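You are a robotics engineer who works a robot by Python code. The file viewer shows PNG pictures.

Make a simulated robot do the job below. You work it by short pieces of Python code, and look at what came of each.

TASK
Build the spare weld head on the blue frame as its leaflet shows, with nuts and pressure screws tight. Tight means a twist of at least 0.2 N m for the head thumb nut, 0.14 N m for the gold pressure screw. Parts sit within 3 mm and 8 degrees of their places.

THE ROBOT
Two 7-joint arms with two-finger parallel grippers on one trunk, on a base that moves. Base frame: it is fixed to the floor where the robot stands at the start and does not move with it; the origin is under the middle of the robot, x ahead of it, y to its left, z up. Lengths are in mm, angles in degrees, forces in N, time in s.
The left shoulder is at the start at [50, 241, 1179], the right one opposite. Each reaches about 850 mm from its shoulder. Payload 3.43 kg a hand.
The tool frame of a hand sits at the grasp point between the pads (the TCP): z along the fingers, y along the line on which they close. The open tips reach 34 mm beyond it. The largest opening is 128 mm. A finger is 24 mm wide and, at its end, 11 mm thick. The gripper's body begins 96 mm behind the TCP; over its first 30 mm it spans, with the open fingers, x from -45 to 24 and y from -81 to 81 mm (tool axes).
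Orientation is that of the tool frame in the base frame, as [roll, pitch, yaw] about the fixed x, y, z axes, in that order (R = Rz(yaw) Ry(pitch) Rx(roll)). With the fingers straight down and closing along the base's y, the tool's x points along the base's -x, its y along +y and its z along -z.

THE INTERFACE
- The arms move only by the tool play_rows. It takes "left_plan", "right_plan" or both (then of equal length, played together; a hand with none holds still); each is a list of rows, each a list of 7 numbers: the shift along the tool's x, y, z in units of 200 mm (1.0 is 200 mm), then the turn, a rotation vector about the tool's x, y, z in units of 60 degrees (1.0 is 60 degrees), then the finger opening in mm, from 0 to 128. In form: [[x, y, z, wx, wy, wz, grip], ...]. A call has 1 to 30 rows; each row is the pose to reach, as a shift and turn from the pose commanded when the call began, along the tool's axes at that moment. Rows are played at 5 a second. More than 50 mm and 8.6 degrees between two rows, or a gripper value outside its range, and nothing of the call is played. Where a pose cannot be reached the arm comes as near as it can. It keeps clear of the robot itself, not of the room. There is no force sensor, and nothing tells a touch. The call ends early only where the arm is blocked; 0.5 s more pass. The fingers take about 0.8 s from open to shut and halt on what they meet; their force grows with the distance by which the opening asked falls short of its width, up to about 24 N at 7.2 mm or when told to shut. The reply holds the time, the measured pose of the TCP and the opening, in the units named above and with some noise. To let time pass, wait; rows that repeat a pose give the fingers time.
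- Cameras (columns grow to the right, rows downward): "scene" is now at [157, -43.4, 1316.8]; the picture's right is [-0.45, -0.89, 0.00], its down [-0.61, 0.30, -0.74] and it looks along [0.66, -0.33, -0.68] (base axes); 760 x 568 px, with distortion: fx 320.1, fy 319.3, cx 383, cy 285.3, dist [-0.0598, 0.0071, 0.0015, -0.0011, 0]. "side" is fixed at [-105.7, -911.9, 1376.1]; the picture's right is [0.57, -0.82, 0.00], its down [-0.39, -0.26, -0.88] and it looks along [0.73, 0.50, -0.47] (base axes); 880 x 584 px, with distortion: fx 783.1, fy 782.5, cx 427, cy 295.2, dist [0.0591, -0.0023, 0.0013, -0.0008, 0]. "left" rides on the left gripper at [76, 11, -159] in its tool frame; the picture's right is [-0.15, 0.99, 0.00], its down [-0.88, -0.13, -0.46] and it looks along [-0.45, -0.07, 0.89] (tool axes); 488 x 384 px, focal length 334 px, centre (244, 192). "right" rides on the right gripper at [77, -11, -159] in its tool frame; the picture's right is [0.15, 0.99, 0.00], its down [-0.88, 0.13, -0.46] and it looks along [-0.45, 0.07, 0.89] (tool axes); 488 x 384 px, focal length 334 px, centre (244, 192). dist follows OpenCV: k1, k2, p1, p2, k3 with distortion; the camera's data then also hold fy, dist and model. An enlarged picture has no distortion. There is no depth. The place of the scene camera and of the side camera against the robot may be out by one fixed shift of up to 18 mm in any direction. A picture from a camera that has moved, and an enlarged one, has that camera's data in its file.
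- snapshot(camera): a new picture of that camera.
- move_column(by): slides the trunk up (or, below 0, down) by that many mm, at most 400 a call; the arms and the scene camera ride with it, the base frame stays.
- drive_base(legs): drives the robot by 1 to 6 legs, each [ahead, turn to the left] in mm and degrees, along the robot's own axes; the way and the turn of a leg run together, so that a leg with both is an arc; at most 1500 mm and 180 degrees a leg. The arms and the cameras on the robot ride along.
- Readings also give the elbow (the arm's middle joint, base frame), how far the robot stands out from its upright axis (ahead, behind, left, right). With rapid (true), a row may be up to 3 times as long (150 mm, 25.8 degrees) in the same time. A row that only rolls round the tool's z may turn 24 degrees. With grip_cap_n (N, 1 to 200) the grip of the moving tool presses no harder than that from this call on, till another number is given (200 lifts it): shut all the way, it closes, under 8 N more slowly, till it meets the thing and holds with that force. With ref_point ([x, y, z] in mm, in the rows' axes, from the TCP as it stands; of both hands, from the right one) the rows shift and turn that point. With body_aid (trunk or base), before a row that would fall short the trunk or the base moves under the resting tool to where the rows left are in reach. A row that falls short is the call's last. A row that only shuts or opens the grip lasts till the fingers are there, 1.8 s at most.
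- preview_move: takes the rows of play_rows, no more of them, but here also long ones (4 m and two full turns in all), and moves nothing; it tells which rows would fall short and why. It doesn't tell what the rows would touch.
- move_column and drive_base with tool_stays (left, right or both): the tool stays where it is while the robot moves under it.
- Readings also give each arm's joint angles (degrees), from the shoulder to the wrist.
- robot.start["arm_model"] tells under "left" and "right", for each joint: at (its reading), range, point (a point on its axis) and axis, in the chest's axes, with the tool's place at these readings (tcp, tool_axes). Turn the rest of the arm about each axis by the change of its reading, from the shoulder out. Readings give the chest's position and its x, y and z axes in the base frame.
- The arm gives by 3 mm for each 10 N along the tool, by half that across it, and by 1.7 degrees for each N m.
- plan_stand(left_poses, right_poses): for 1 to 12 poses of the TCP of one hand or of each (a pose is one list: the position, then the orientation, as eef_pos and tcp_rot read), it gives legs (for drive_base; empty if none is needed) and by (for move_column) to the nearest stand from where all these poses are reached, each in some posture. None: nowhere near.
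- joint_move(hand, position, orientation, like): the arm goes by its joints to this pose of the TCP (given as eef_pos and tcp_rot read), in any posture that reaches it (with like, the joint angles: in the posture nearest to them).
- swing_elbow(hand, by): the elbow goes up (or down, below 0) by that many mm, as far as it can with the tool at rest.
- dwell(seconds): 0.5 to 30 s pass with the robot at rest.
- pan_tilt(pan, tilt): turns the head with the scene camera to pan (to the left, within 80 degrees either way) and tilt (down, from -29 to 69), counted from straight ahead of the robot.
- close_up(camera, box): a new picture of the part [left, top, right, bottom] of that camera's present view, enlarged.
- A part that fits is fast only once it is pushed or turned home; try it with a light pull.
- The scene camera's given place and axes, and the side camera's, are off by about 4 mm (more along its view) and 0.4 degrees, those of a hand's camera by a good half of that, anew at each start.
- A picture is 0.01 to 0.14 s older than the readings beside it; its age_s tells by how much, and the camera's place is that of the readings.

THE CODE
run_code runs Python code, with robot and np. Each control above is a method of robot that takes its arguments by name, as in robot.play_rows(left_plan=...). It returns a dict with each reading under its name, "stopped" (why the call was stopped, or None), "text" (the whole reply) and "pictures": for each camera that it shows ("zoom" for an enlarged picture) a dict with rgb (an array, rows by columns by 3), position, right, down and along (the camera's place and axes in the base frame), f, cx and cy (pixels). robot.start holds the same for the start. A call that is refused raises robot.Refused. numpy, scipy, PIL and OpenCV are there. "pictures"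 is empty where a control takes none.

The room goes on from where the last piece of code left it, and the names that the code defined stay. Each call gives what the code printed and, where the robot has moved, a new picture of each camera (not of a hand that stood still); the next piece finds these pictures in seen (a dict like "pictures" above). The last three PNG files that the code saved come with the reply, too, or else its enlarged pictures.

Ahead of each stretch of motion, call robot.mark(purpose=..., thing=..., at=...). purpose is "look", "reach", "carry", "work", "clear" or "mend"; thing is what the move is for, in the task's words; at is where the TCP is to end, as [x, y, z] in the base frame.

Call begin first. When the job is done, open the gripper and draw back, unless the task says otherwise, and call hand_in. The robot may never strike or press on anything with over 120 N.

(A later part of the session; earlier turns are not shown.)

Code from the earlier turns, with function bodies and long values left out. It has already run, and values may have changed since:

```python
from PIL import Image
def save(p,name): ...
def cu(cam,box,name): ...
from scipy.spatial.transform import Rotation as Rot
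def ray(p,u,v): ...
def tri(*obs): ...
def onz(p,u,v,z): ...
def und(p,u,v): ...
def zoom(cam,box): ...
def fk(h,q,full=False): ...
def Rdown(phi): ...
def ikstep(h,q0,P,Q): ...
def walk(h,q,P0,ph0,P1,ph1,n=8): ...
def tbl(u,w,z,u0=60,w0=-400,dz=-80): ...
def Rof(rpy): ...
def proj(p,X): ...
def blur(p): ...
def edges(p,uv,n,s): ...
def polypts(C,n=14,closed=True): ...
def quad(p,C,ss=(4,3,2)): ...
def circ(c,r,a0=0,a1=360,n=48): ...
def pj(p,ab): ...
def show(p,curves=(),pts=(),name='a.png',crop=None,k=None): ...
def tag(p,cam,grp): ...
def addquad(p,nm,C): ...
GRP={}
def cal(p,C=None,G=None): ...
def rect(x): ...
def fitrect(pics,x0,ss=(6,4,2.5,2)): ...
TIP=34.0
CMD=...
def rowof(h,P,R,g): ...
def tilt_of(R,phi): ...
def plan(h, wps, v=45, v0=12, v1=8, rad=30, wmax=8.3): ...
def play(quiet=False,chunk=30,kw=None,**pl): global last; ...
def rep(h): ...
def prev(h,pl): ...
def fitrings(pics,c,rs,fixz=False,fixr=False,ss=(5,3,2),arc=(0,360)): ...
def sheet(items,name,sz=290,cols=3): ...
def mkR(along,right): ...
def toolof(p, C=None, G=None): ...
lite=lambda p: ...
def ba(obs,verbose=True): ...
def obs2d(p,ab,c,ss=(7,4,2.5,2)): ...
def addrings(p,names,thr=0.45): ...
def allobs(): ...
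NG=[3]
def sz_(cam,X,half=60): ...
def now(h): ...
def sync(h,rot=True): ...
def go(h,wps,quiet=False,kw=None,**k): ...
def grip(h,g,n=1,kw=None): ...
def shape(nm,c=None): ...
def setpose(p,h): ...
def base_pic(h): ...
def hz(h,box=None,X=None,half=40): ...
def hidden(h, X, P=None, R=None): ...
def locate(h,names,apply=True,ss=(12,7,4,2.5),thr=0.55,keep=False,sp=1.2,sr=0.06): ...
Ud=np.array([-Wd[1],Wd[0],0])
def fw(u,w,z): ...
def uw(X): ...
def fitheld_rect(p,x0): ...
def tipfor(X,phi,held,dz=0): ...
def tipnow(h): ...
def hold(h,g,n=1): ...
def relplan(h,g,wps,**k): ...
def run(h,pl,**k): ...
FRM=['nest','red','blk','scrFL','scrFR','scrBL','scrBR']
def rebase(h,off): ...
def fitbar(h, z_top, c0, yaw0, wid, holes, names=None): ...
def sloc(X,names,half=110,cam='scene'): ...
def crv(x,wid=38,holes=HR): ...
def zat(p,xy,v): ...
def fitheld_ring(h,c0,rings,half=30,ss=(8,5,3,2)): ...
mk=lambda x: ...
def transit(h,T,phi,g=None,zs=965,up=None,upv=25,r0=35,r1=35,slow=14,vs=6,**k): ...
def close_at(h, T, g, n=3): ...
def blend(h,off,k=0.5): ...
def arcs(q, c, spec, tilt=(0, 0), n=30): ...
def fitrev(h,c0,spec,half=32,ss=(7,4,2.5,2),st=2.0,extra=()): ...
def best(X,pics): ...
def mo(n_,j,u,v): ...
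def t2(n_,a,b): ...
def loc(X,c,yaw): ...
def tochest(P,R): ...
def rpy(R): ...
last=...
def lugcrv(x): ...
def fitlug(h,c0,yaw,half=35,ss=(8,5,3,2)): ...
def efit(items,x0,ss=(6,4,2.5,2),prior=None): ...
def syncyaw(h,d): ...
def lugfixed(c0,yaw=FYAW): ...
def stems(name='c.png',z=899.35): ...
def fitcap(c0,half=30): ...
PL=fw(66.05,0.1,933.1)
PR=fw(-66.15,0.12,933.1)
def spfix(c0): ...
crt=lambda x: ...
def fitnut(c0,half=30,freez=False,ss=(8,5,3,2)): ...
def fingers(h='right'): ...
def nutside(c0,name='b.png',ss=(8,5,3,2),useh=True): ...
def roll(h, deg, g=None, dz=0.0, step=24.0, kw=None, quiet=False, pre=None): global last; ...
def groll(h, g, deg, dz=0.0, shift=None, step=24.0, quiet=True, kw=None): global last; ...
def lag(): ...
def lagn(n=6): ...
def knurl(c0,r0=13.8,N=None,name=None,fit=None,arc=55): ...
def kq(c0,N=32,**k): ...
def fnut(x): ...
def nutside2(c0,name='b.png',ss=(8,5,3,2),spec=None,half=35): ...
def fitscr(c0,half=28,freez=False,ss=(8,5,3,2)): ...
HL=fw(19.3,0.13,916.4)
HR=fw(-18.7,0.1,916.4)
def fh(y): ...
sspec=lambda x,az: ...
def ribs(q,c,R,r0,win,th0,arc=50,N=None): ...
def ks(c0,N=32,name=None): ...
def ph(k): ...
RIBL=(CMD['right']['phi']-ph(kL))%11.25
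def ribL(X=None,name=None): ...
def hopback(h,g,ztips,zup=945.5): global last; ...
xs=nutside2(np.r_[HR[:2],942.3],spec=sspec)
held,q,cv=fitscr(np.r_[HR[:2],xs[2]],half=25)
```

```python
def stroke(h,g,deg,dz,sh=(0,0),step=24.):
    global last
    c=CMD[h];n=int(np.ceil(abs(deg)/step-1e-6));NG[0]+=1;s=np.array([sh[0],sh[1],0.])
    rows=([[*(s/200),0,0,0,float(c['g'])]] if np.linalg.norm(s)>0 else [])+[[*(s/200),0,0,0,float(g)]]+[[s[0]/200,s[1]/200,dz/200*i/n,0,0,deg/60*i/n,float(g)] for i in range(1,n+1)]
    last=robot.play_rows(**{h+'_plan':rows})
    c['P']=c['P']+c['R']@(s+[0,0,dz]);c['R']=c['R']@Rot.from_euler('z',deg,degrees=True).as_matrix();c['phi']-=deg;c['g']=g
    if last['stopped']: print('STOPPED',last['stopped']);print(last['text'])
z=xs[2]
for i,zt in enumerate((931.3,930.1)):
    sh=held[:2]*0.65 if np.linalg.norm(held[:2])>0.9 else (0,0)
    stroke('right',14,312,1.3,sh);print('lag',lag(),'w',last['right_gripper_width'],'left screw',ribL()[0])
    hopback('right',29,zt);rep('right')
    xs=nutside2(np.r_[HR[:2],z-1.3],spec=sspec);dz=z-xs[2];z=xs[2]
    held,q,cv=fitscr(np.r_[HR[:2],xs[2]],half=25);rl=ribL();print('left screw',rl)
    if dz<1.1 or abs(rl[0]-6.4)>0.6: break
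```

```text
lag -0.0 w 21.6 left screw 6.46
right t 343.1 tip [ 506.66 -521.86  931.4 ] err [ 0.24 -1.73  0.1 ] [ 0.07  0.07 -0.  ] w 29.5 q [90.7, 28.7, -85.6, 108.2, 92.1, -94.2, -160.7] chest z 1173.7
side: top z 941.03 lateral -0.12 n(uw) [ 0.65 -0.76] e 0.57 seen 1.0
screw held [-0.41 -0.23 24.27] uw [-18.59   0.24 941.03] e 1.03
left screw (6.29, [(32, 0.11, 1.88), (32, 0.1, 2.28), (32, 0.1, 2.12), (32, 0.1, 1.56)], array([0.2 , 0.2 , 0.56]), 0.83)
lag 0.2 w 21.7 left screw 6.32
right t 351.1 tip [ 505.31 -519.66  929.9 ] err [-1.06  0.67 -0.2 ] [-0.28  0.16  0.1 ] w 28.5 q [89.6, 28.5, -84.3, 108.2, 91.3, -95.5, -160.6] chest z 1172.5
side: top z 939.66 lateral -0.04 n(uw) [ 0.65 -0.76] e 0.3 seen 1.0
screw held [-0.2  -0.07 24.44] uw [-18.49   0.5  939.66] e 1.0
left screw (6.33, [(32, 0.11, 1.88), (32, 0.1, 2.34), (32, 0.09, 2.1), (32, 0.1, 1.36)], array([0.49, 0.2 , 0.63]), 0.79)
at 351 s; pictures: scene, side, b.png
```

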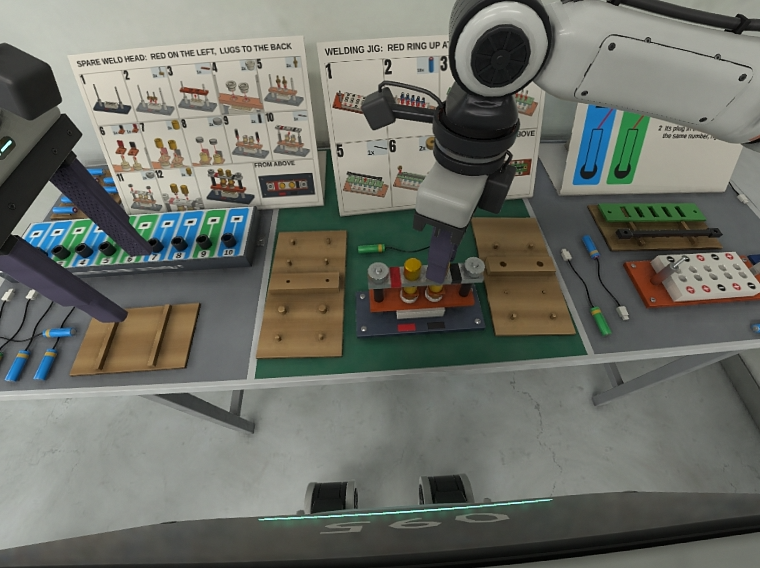

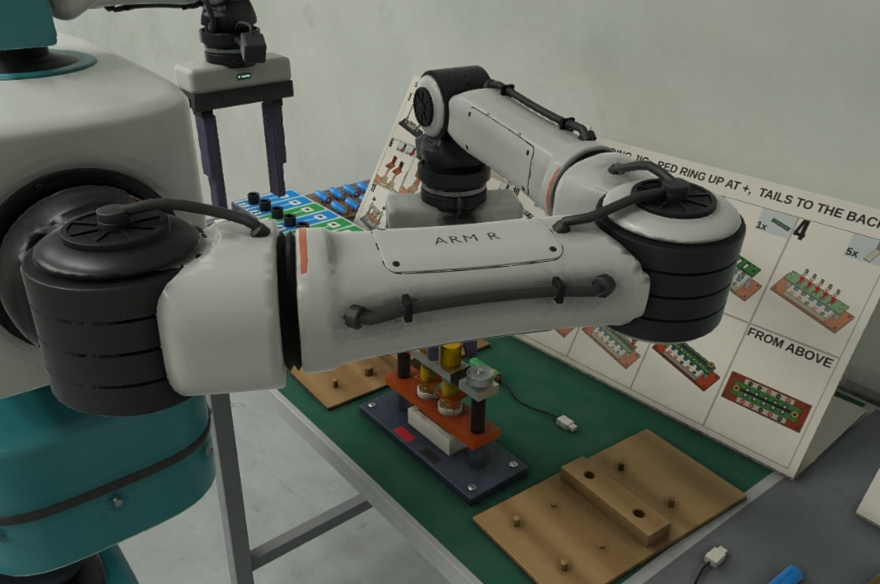

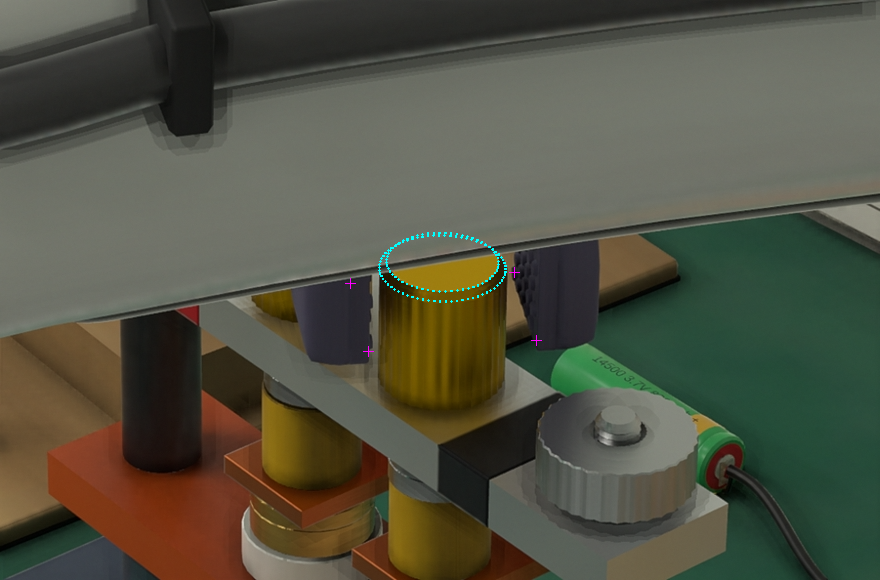

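```python
c0=np.r_[HR[:2],939.1];tot=0
k1=ks(xs);print(k1)
for a,dz in [(172,0.6),(28,0)]:
    groll('right',14,a,dz=dz);k=ks(c0);tot+=a;d=(ph(k)-ph(k1)+5.625)%11.25-5.625;mv=(ph(k)-ph(k1)+a+2)%11.25-2
    print(tot,k,'vs fingers',round(d,2),'vs frame',round(mv,2),'lag',lag(),'w',last['right_gripper_width']);k1=k
rep('right');k=ks(c0,name='a.png')
r=locate('right',['red','blk','scrFL','scrFR','scrBL','scrBR'],apply=False,sr=0.6)
```

```text
[(32, 0.1, 4.07), (32, 0.13, 3.92), (32, 0.12, 3.87)]
172 [(32, 0.08, -2.52), (32, 0.13, -3.47), (32, 0.12, -3.52)] vs fingers 4.04 vs frame 7.29 lag 0.1 w 21.7
200 [(32, 0.03, 2.65), (32, 0.08, -5.05), (32, 0.04, 3.76)] vs fingers -3.07 vs frame 2.43 lag -0.1 w 21.7
right t 354.6 tip [ 505.5  -520.91  929.9 ] err [-0.86 -0.83  0.4 ] [ 0.15  0.17 -0.1 ] w 21.7 q [89.5, 28.8, -85.1, 108.4, 91.3, -94.5, 39.4] chest z 1176.2
locate right red:1.00 blk:0.66 scrFL:1.00 scrFR:1.00 scrBR:1.00 | res [0.07 3.23 0.1  0.04 0.07] | tip [ 505.4  -520.36  929.14] dP [-0.92 -0.3  -0.36] dR [ 0.19  0.24 -0.02] sd [1.08 0.82 0.39] vs pure [-0.68 -0.71 -1.16]
at 355 s; pictures: scene, right, side, a.png
```

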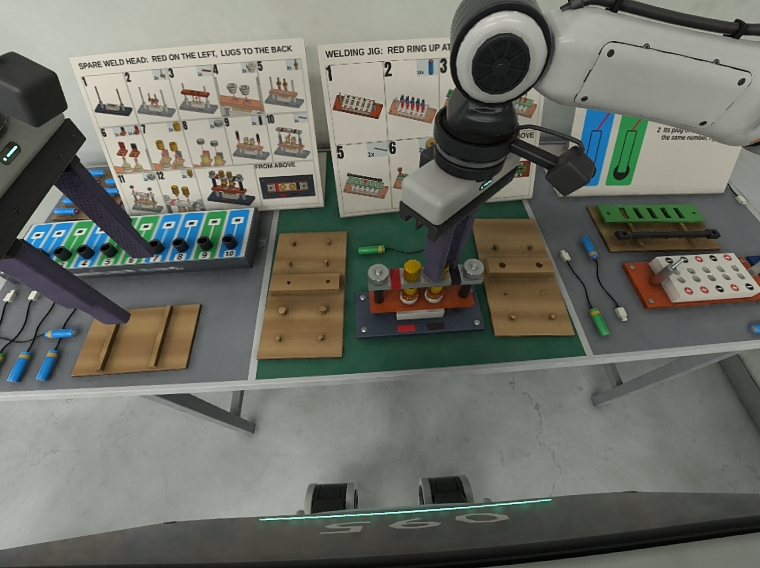

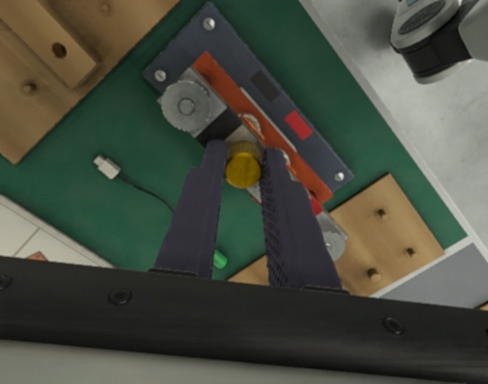

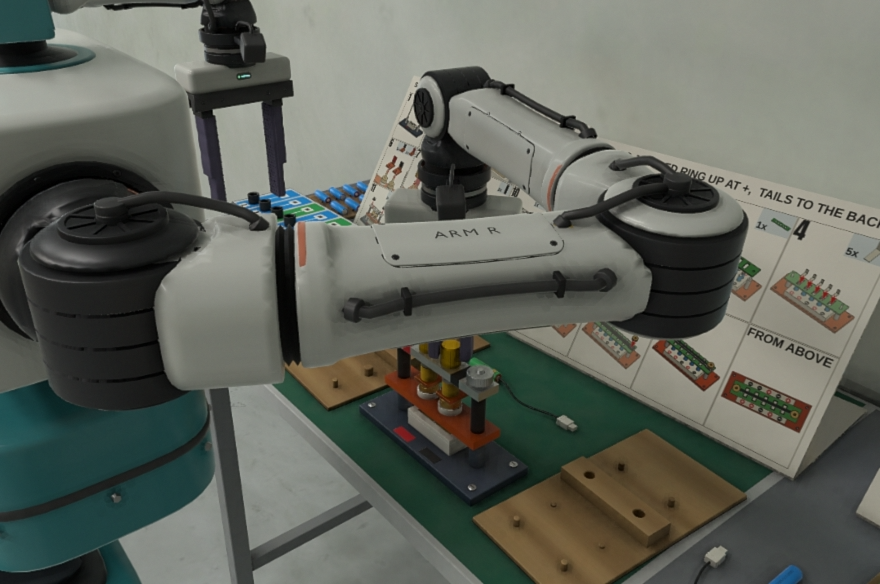

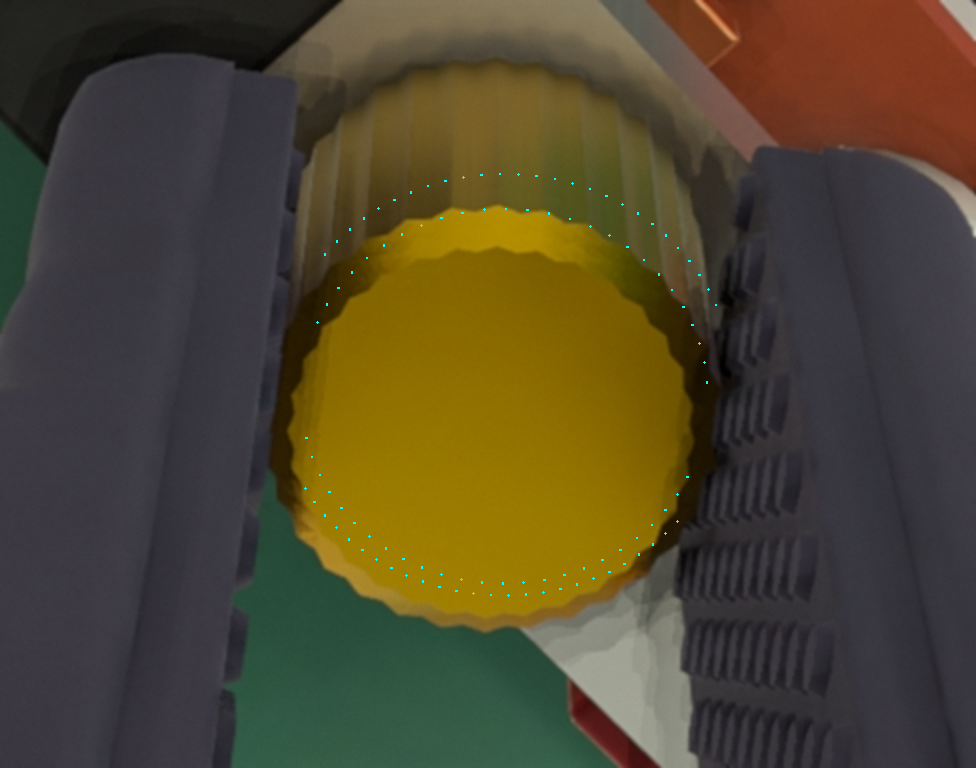

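```python
def ks(c0,N=32,name=None):
    p=hz('right',X=c0,half=20);q=cal(p);P,R=toolof(p)
    def f(y):
        X=c0+R[:,0]*y[0]+R[:,1]*y[1]+[0,0,y[2]]
        ab=[circ(X,11.25,n=80),circ(X+[0,0,1.3],9.85,n=60)]
        return np.concatenate([a for a,b in ab]),np.concatenate([b for a,b in ab])
    best=None
    for x0 in(-2,-1,0,1,2):
        ok=~hidden('right',f([0,0,0])[0])
        y,e=efit([(q,lambda y:(proj(q,f(y)[0][ok]),proj(q,f(y)[1][ok])))],[x0,0,0],(8,5,3,2),prior=lambda y:np.array([y[2]*5]))
        c=c0+R[:,0]*y[0]+R[:,1]*y[1]+[0,0,y[2]]
        k=[ribs(q,c+[0,0,1.3],R,9.85,0.5,0,N=N),ribs(q,c,R,11.25,0.5,0,N=N),ribs(q,c,R,11.25,0.45,180,N=N)]
        sc=abs(np.sum([a*np.exp(1j*np.radians(p_*32)) for n_,a,p_ in k]))
        if best is None or sc>best[0]: best=(sc,k,y,f(y)[0][ok])
    if name: show(q,[best[3]],[],name=name);print('offset',np.round(best[2],2))
    return best[1]
k=ks(c0,name='a.png');print(k,'vs frame',round((ph(k)-ph([(32,0.08,-2.52),(32,0.13,-3.47),(32,0.12,-3.52)])+28+2)%11.25-2,2))
```

```text
offset [-0.78  0.05  0.11]
[(32, 0.1, 4.53), (32, 0.13, 4.47), (32, 0.12, 4.62)] vs frame 2.05
at 355 s; pictures: a.png
```

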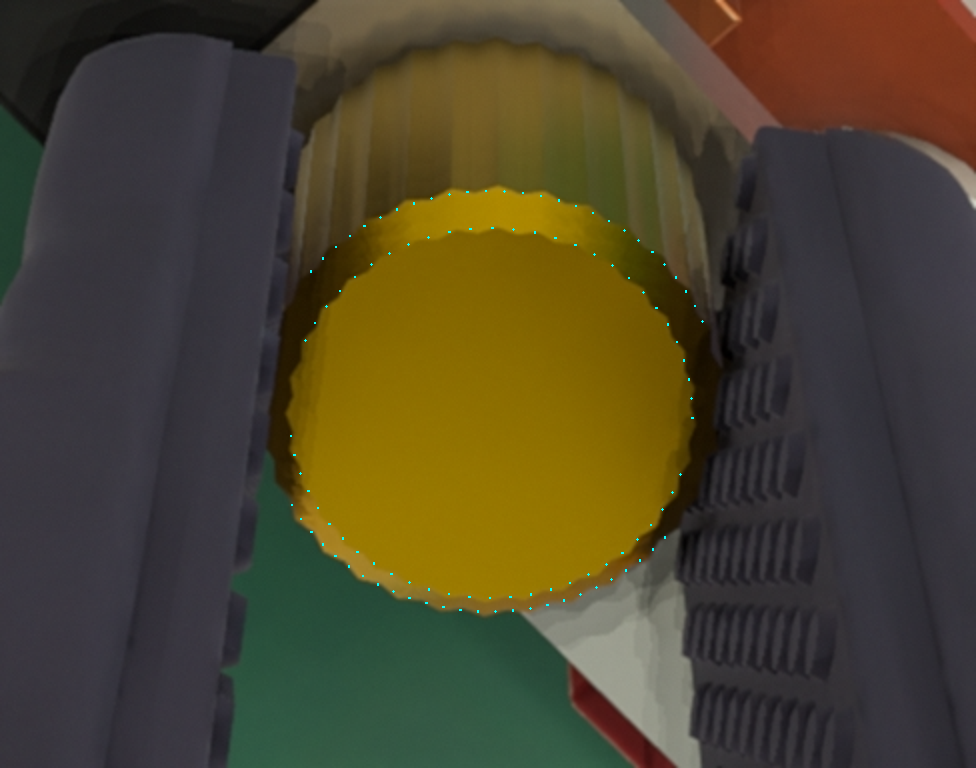

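```python
k1=k
for a in (62,28):
    groll('right',14,a,dz=0,step=16);k=ks(c0);tot+=a;d=(ph(k)-ph(k1)+5.625)%11.25-5.625;mv=(ph(k)-ph(k1)+a+2)%11.25-2
    print(tot,k,'vs fingers',round(d,2),'vs frame',round(mv,2),'lag',lag(),'w',last['right_gripper_width']);k1=k
    r=locate('right',['red','scrFL','scrFR','scrBL','scrBR'],apply=False,sr=0.6)
rep('right');k=ks(c0,name='a.png');GRP.pop('r'+str(NG[0]),None);print('left screw',ribL())
```

```text
262 [(32, 0.1, -0.77), (32, 0.13, -0.78), (32, 0.12, -0.43)] vs fingers -5.2 vs frame 0.55 lag 0.2 w 21.7
locate right red:1.00 scrFL:1.00 scrFR:1.00 scrBL:0.27 scrBR:0.33 | res [0.05 0.03 0.02] | tip [ 506.32 -519.92  929.11] dP [-0.09  0.24 -0.39] dR [0.02 0.09 0.42] sd [1.1  0.97 0.29] vs pure [ 0.15 -0.17 -1.19]
290 [(32, 0.09, 5.06), (32, 0.13, 4.93), (32, 0.12, 5.07)] vs fingers -5.58 vs frame -0.08 lag 0.1 w 21.7
locate right red:1.00 scrFR:1.00 scrBL:0.15 | res [0.01 0.01] | tip [ 506.35 -520.03  929.18] dP [-0.05  0.14 -0.32] dR [0.01 0.11 0.28] sd [1.13 1.05 0.59] vs pure [ 0.19 -0.27 -1.12]
right t 356.6 tip [ 505.62 -520.27  929.9 ] err [-0.76 -0.13  0.4 ] [0.06 0.13 0.1 ] w 21.7 q [89.7, 28.7, -85.5, 108.3, 91.2, -94.3, 129.2] chest z 1176.6
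offset [-0.18  0.56  0.06]
left screw (6.34, [(32, 0.1, 4.54), (32, 0.11, 4.79), (32, 0.1, 4.37), (32, 0.12, 4.0)], array([ 0.74, -0.08,  0.45]), 0.69)
at 357 s; pictures: scene, right, side, a.png
```

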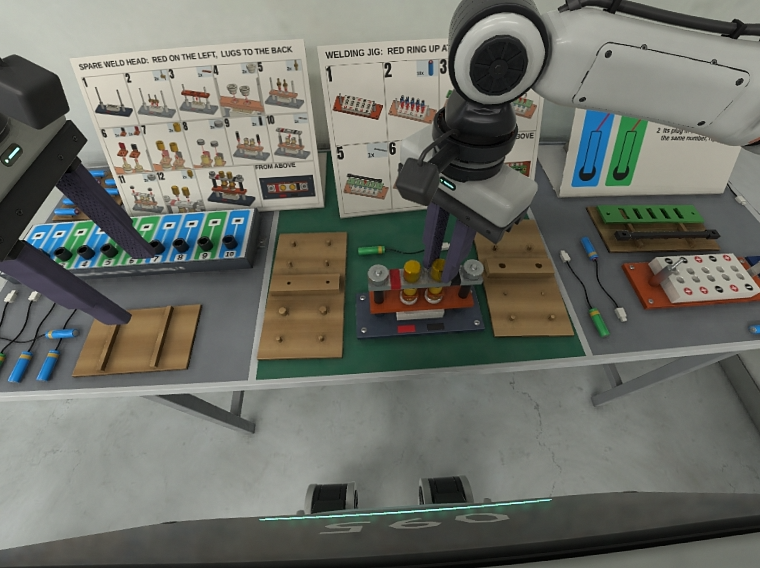

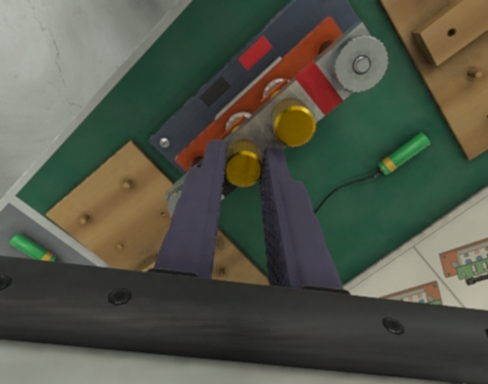

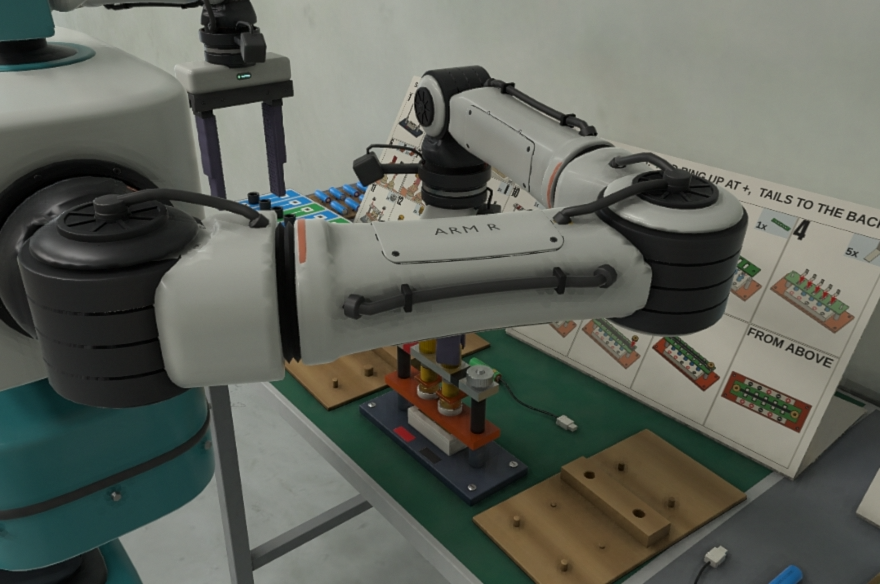

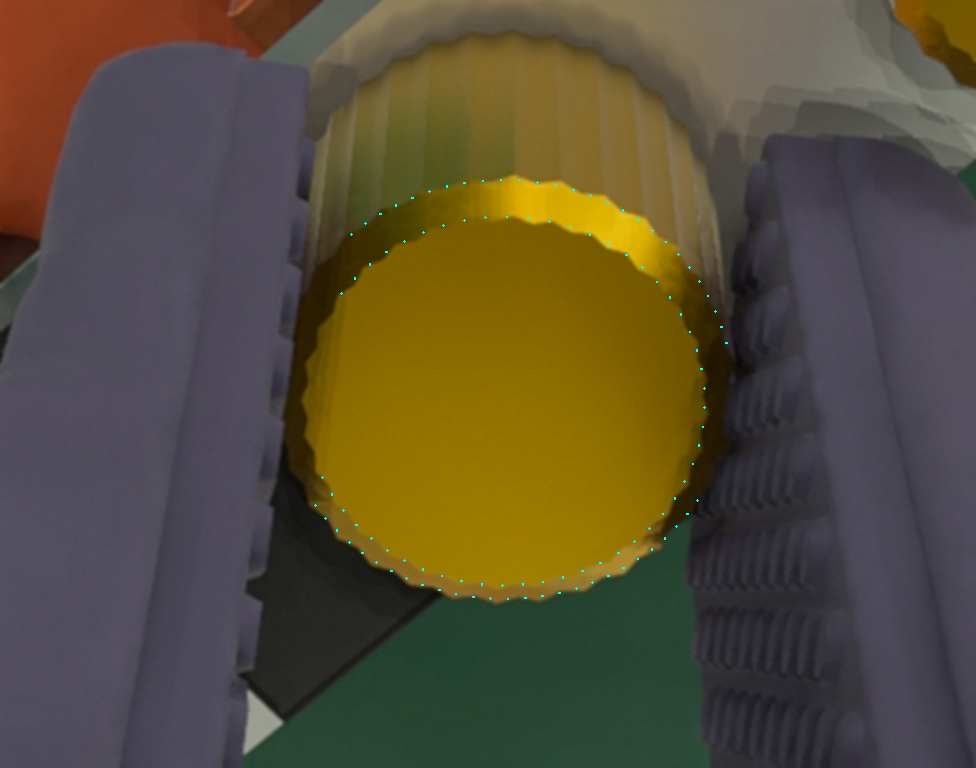

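```python
k1=ks(c0);a=17
groll('right',0,a,dz=0,step=8.5);k=ks(c0);tot+=a;mv=(ph(k)-ph(k1)+a+2)%11.25-2
print(tot,k1,k,'vs frame',round(mv,2),'lag',lag(),'w',last['right_gripper_width']);rep('right')
r=locate('right',['red','scrFL','scrFR','scrBL','scrBR'],apply=False,sr=0.6)
GRP.pop('r'+str(NG[0]),None);print('left screw',ribL())
```

```text
307 [(32, 0.09, 5.06), (32, 0.13, 4.95), (32, 0.12, 5.06)] [(32, 0.12, -0.27), (32, 0.13, -0.83), (32, 0.12, -0.61)] vs frame 0.15 lag 0.2 w 21.8
right t 357.7 tip [ 505.76 -520.25  929.9 ] err [-0.76 -0.03  0.4 ] [-0.09 -0.11  0.2 ] w 21.8 q [90.7, 28.7, -86.5, 108.3, 91.9, -93.5, 146.2] chest z 1176.0
locate right red:1.00 scrFR:1.00 scrBL:0.17 scrBR:0.15 | res [0.01 0.01] | tip [ 506.43 -520.07  929.25] dP [ 0.03  0.09 -0.25] dR [0.03 0.09 0.29] sd [1.12 1.02 0.65] vs pure [ 0.27 -0.32 -1.05]
left screw (6.27, [(32, 0.11, -1.25), (32, 0.11, -1.06), (32, 0.1, -1.38), (32, 0.09, -1.44)], array([ 0.7 , -0.23,  0.34]), 0.8)
at 358 s; pictures: scene, right, side, 1036_zoom.png, 1037_zoom.png, 1038_zoom.png
```

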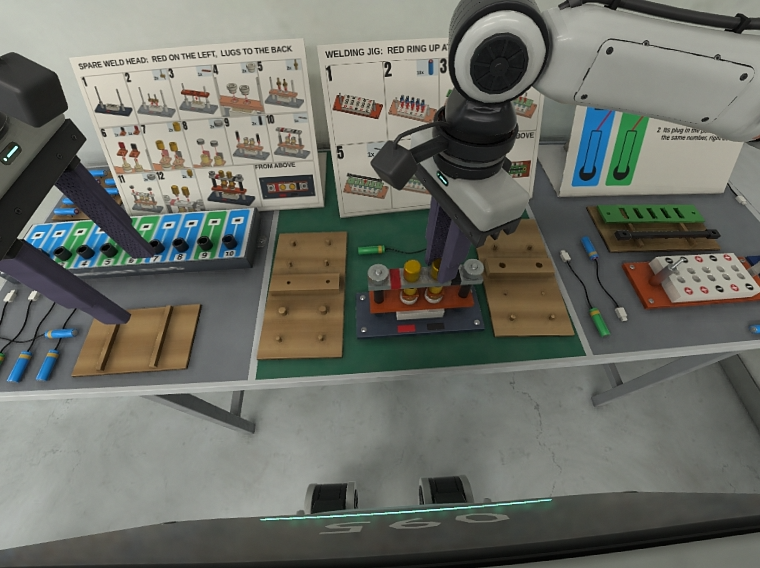

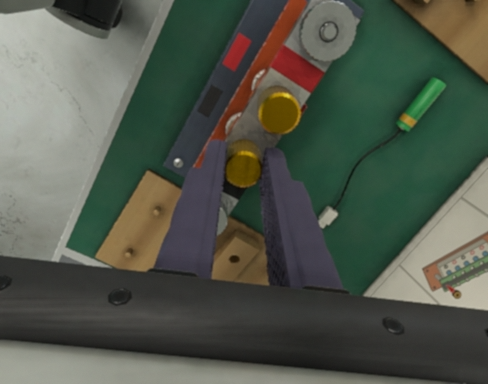

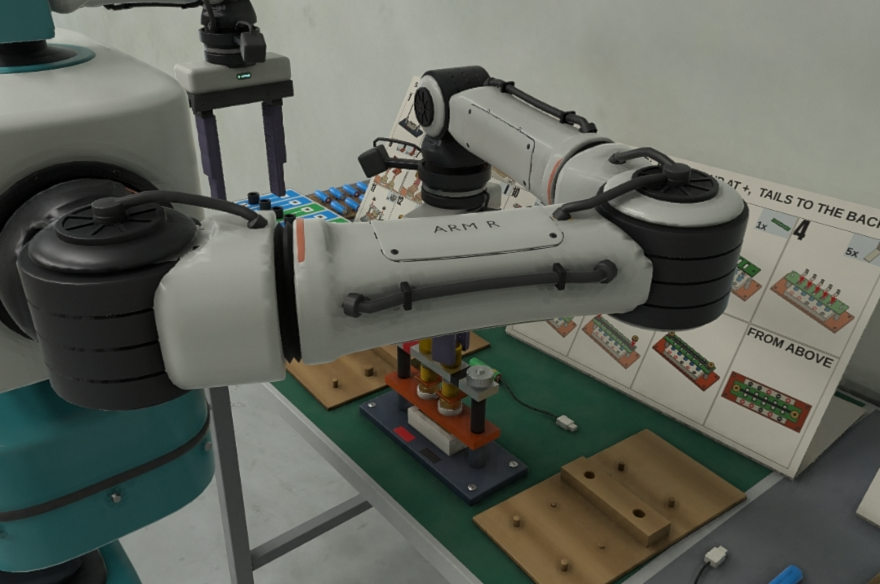

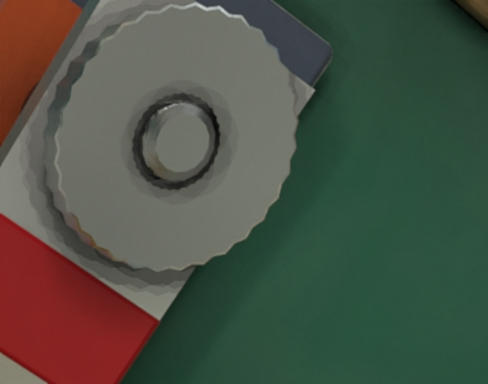

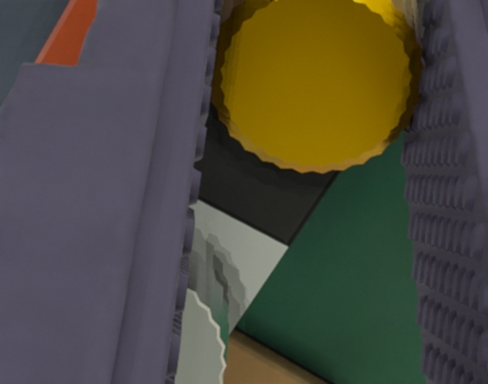

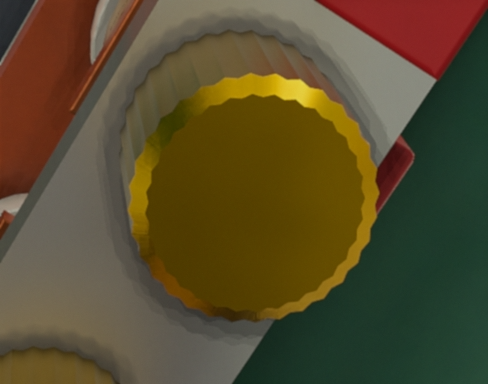

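```python
E=fw(-250,-50,1010)
robot.mark(purpose='clear',thing='second gold pressure screw',at=[float(v) for v in E+[0,0,34]])
k1=ks(c0);l1=ribL()[0]
grip('right',30)
k=ks(c0);print('release: right screw phase',round(ph(k1),2),'->',round(ph(k),2),'| left screw rib',l1,'->',ribL()[0])
t0=tipnow('right')
go('right',[dict(d=[0,0,18],v=14,r=5),dict(tip=[t0[0],t0[1],990],phi=103,r=35),dict(tip=E,phi=150,g=70)],v0=6,v1=6)
qs=cal(sloc(fw(0,0,880),FRM,half=125));show(qs,[],[],name='a.png')
qd=cal(sz_('side',fw(0,0,875),half=135));show(qd,[],[],name='b.png')
p=robot.close_up(camera='scene',box=[65,30,330,228])['pictures']['zoom'];Image.fromarray(p['rgb']).resize((1140,852),Image.BICUBIC).save('c.png')
```

```text
right t 358.5 tip [ 505.76 -520.35  929.9 ] err [-0.76 -0.13  0.4 ] [-0.09 -0.11  0.2 ] w 29.8 q [90.7, 28.7, -86.5, 108.3, 91.8, -93.5, 146.2] chest z 1175.9
release: right screw phase -0.57 -> -0.71 | left screw rib 6.25 -> 6.25
right t 361.6 tip [ 388.27 -725.71 1009.9 ] err [-0.55  0.41 -0.1 ] [-0.19 -0.12 -0.1 ] w 70.0 q [93.1, 71.4, -72.5, 121.9, 101.8, -106.7, 64.0] chest z 1178.8
sloc ['red', 'blk', 'scrFL', 'scrFR', 'scrBL'] [-0.03  0.04 -0.13  0.    0.    0.  ] 0.07551784764695904
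at 362 s; pictures: scene, right, side, a.png, b.png, c.png
```

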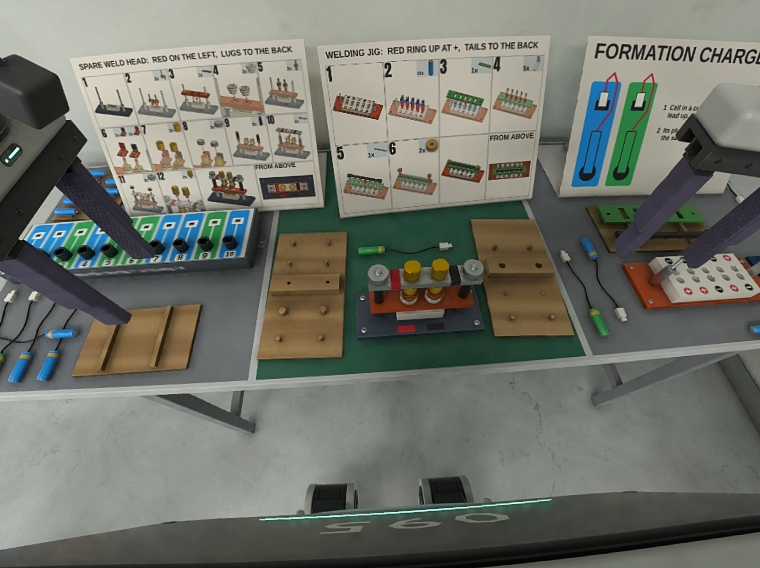

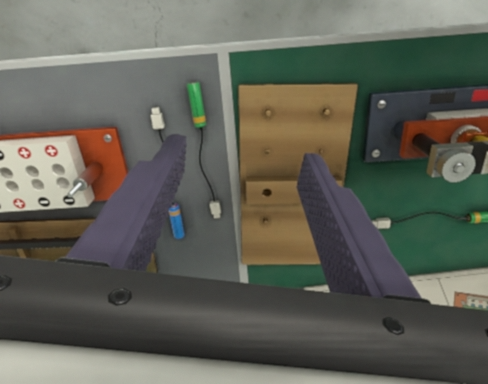

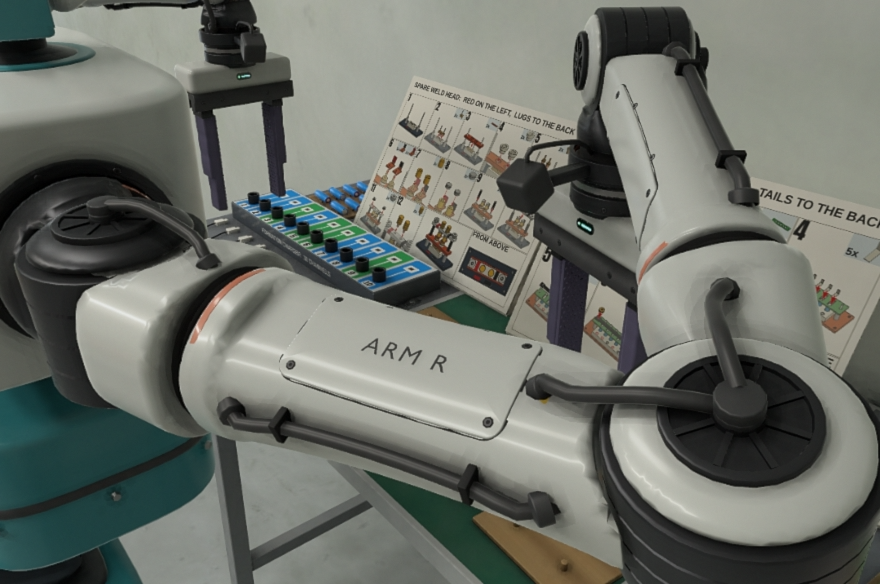

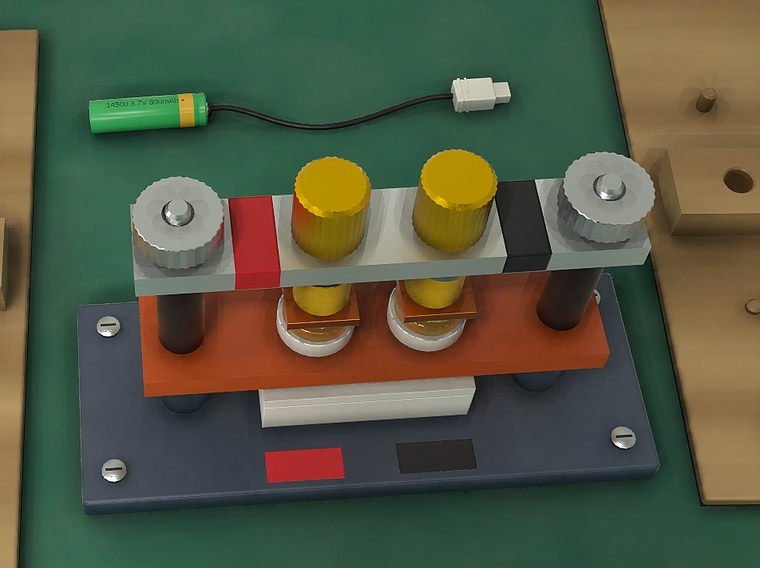

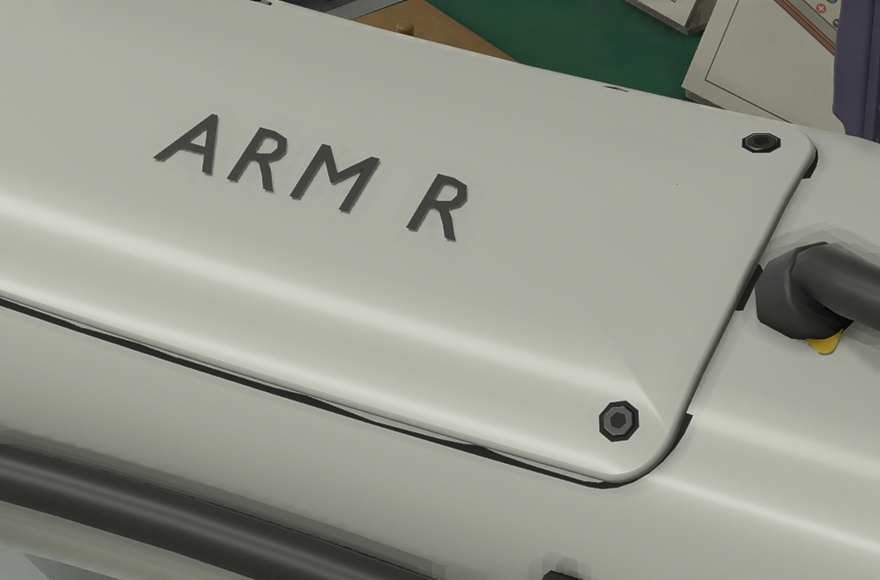

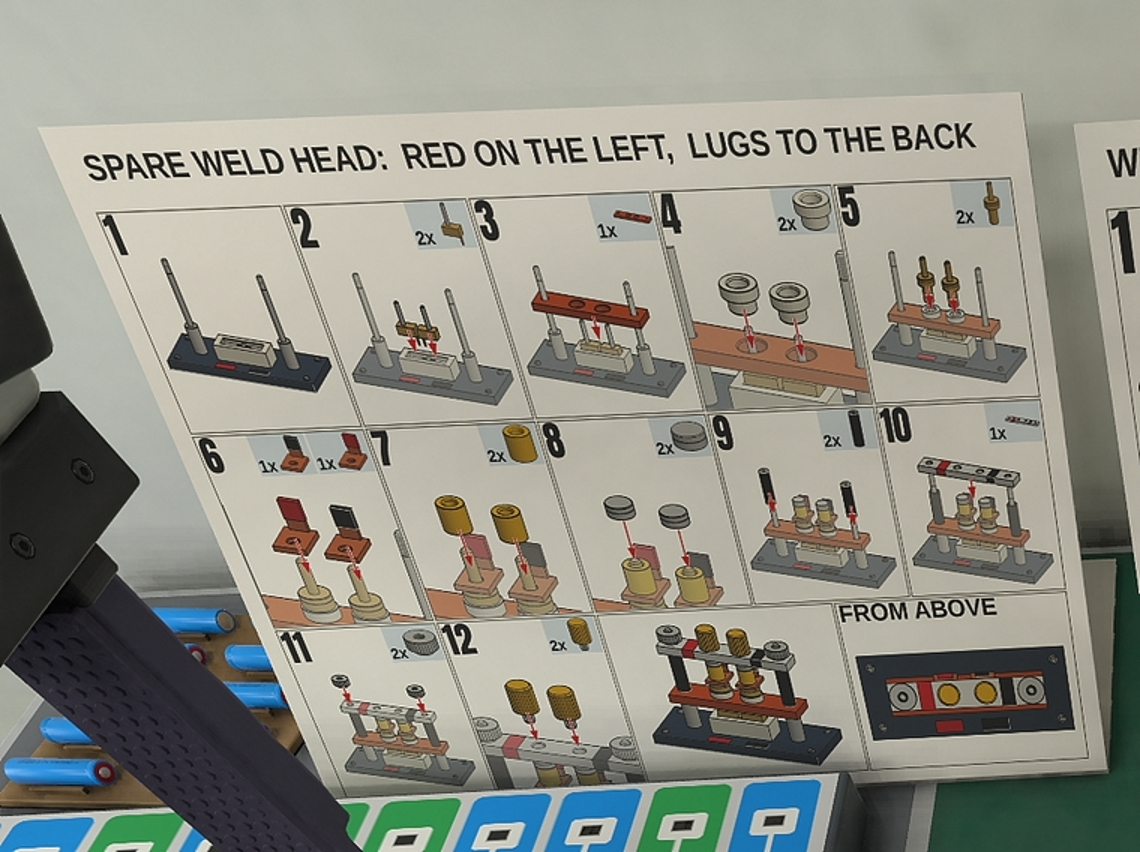

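```python
qs=cal(sloc(fw(0,0,900),FRM,half=120));CV=[]
for nm,X,rings in [('left nut',np.r_[PL[:2],930.0],[(13.8,0),(5,0)]),('right nut',np.r_[PR[:2],930.0],[(13.8,0),(5,0)]),('left screw',np.r_[HL[:2],939.0],[(9.85,1.3)]),('right screw',np.r_[HR[:2],939.0],[(9.85,1.3)])]:
    def f(y):
        ab=[circ(X+Ud*y[0]+[0,0,y[1]+dz_],r_,n=60) for r_,dz_ in rings];return np.concatenate([a for a,b in ab]),np.concatenate([b for a,b in ab])
    y,e=efit([(qs,lambda y:(proj(qs,f(y)[0]),proj(qs,f(y)[1])))],[0,0],(4,3,2));CV.append(f(y)[0]);print(nm,'u',round(uw(X)[0]+y[0],2),'z',round(X[2]+y[1],2),'e',round(e,2))
show(qs,CV,[],name='a.png')
Image.fromarray(robot.start['pictures']['side']['rgb']).save('b.png')
Image.fromarray(robot.start['pictures']['scene']['rgb']).save('c.png')
```

```text
sloc ['red', 'blk', 'scrFL', 'scrFR', 'scrBL'] [-0.02  0.05 -0.16  0.    0.    0.  ] 0.10605768319548797
left nut u 65.98 z 929.88 e 0.37
right nut u -66.37 z 929.69 e 0.27
left screw u 19.39 z 939.05 e 0.4
right screw u -18.63 z 939.18 e 0.22
at 362 s; pictures: a.png, b.png, c.png
```

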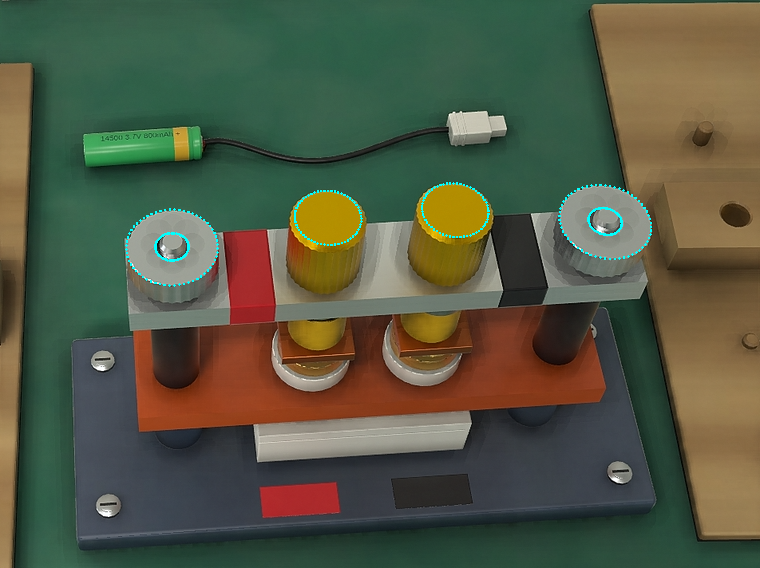

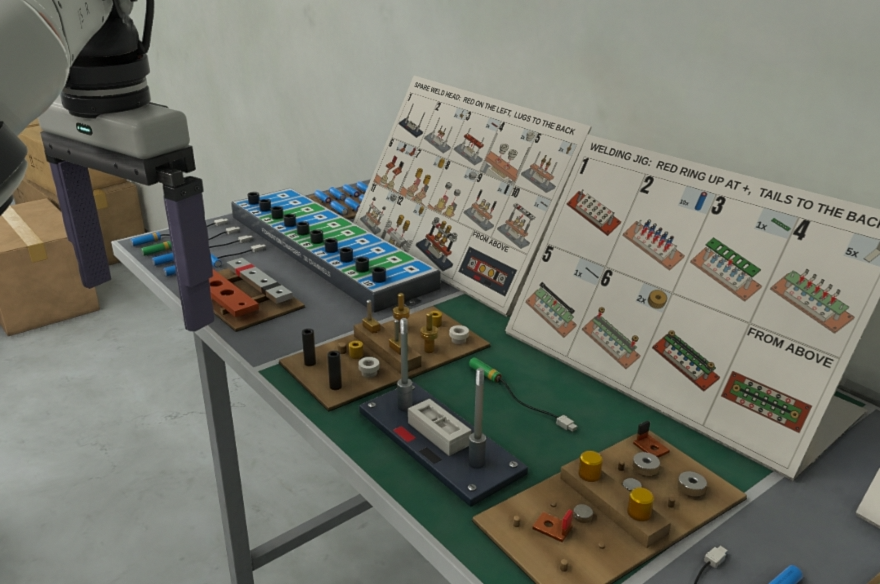

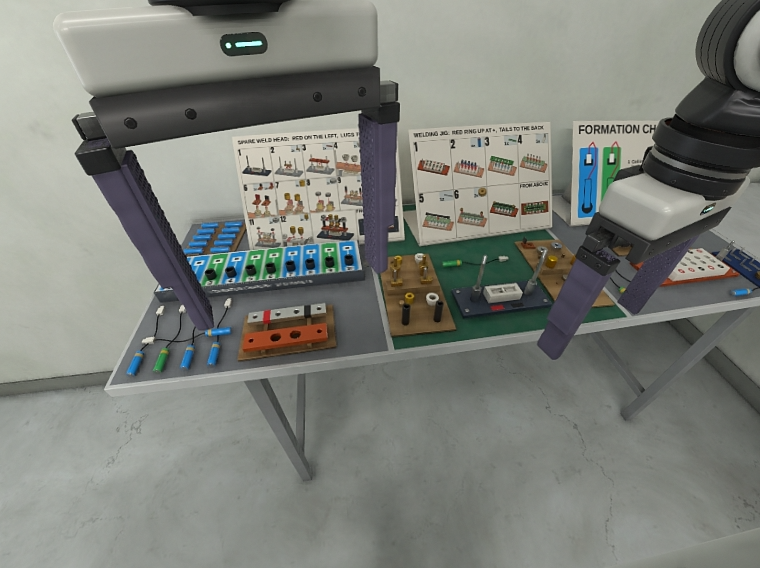

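Request:
hand_in()

```text
Handed in.
```

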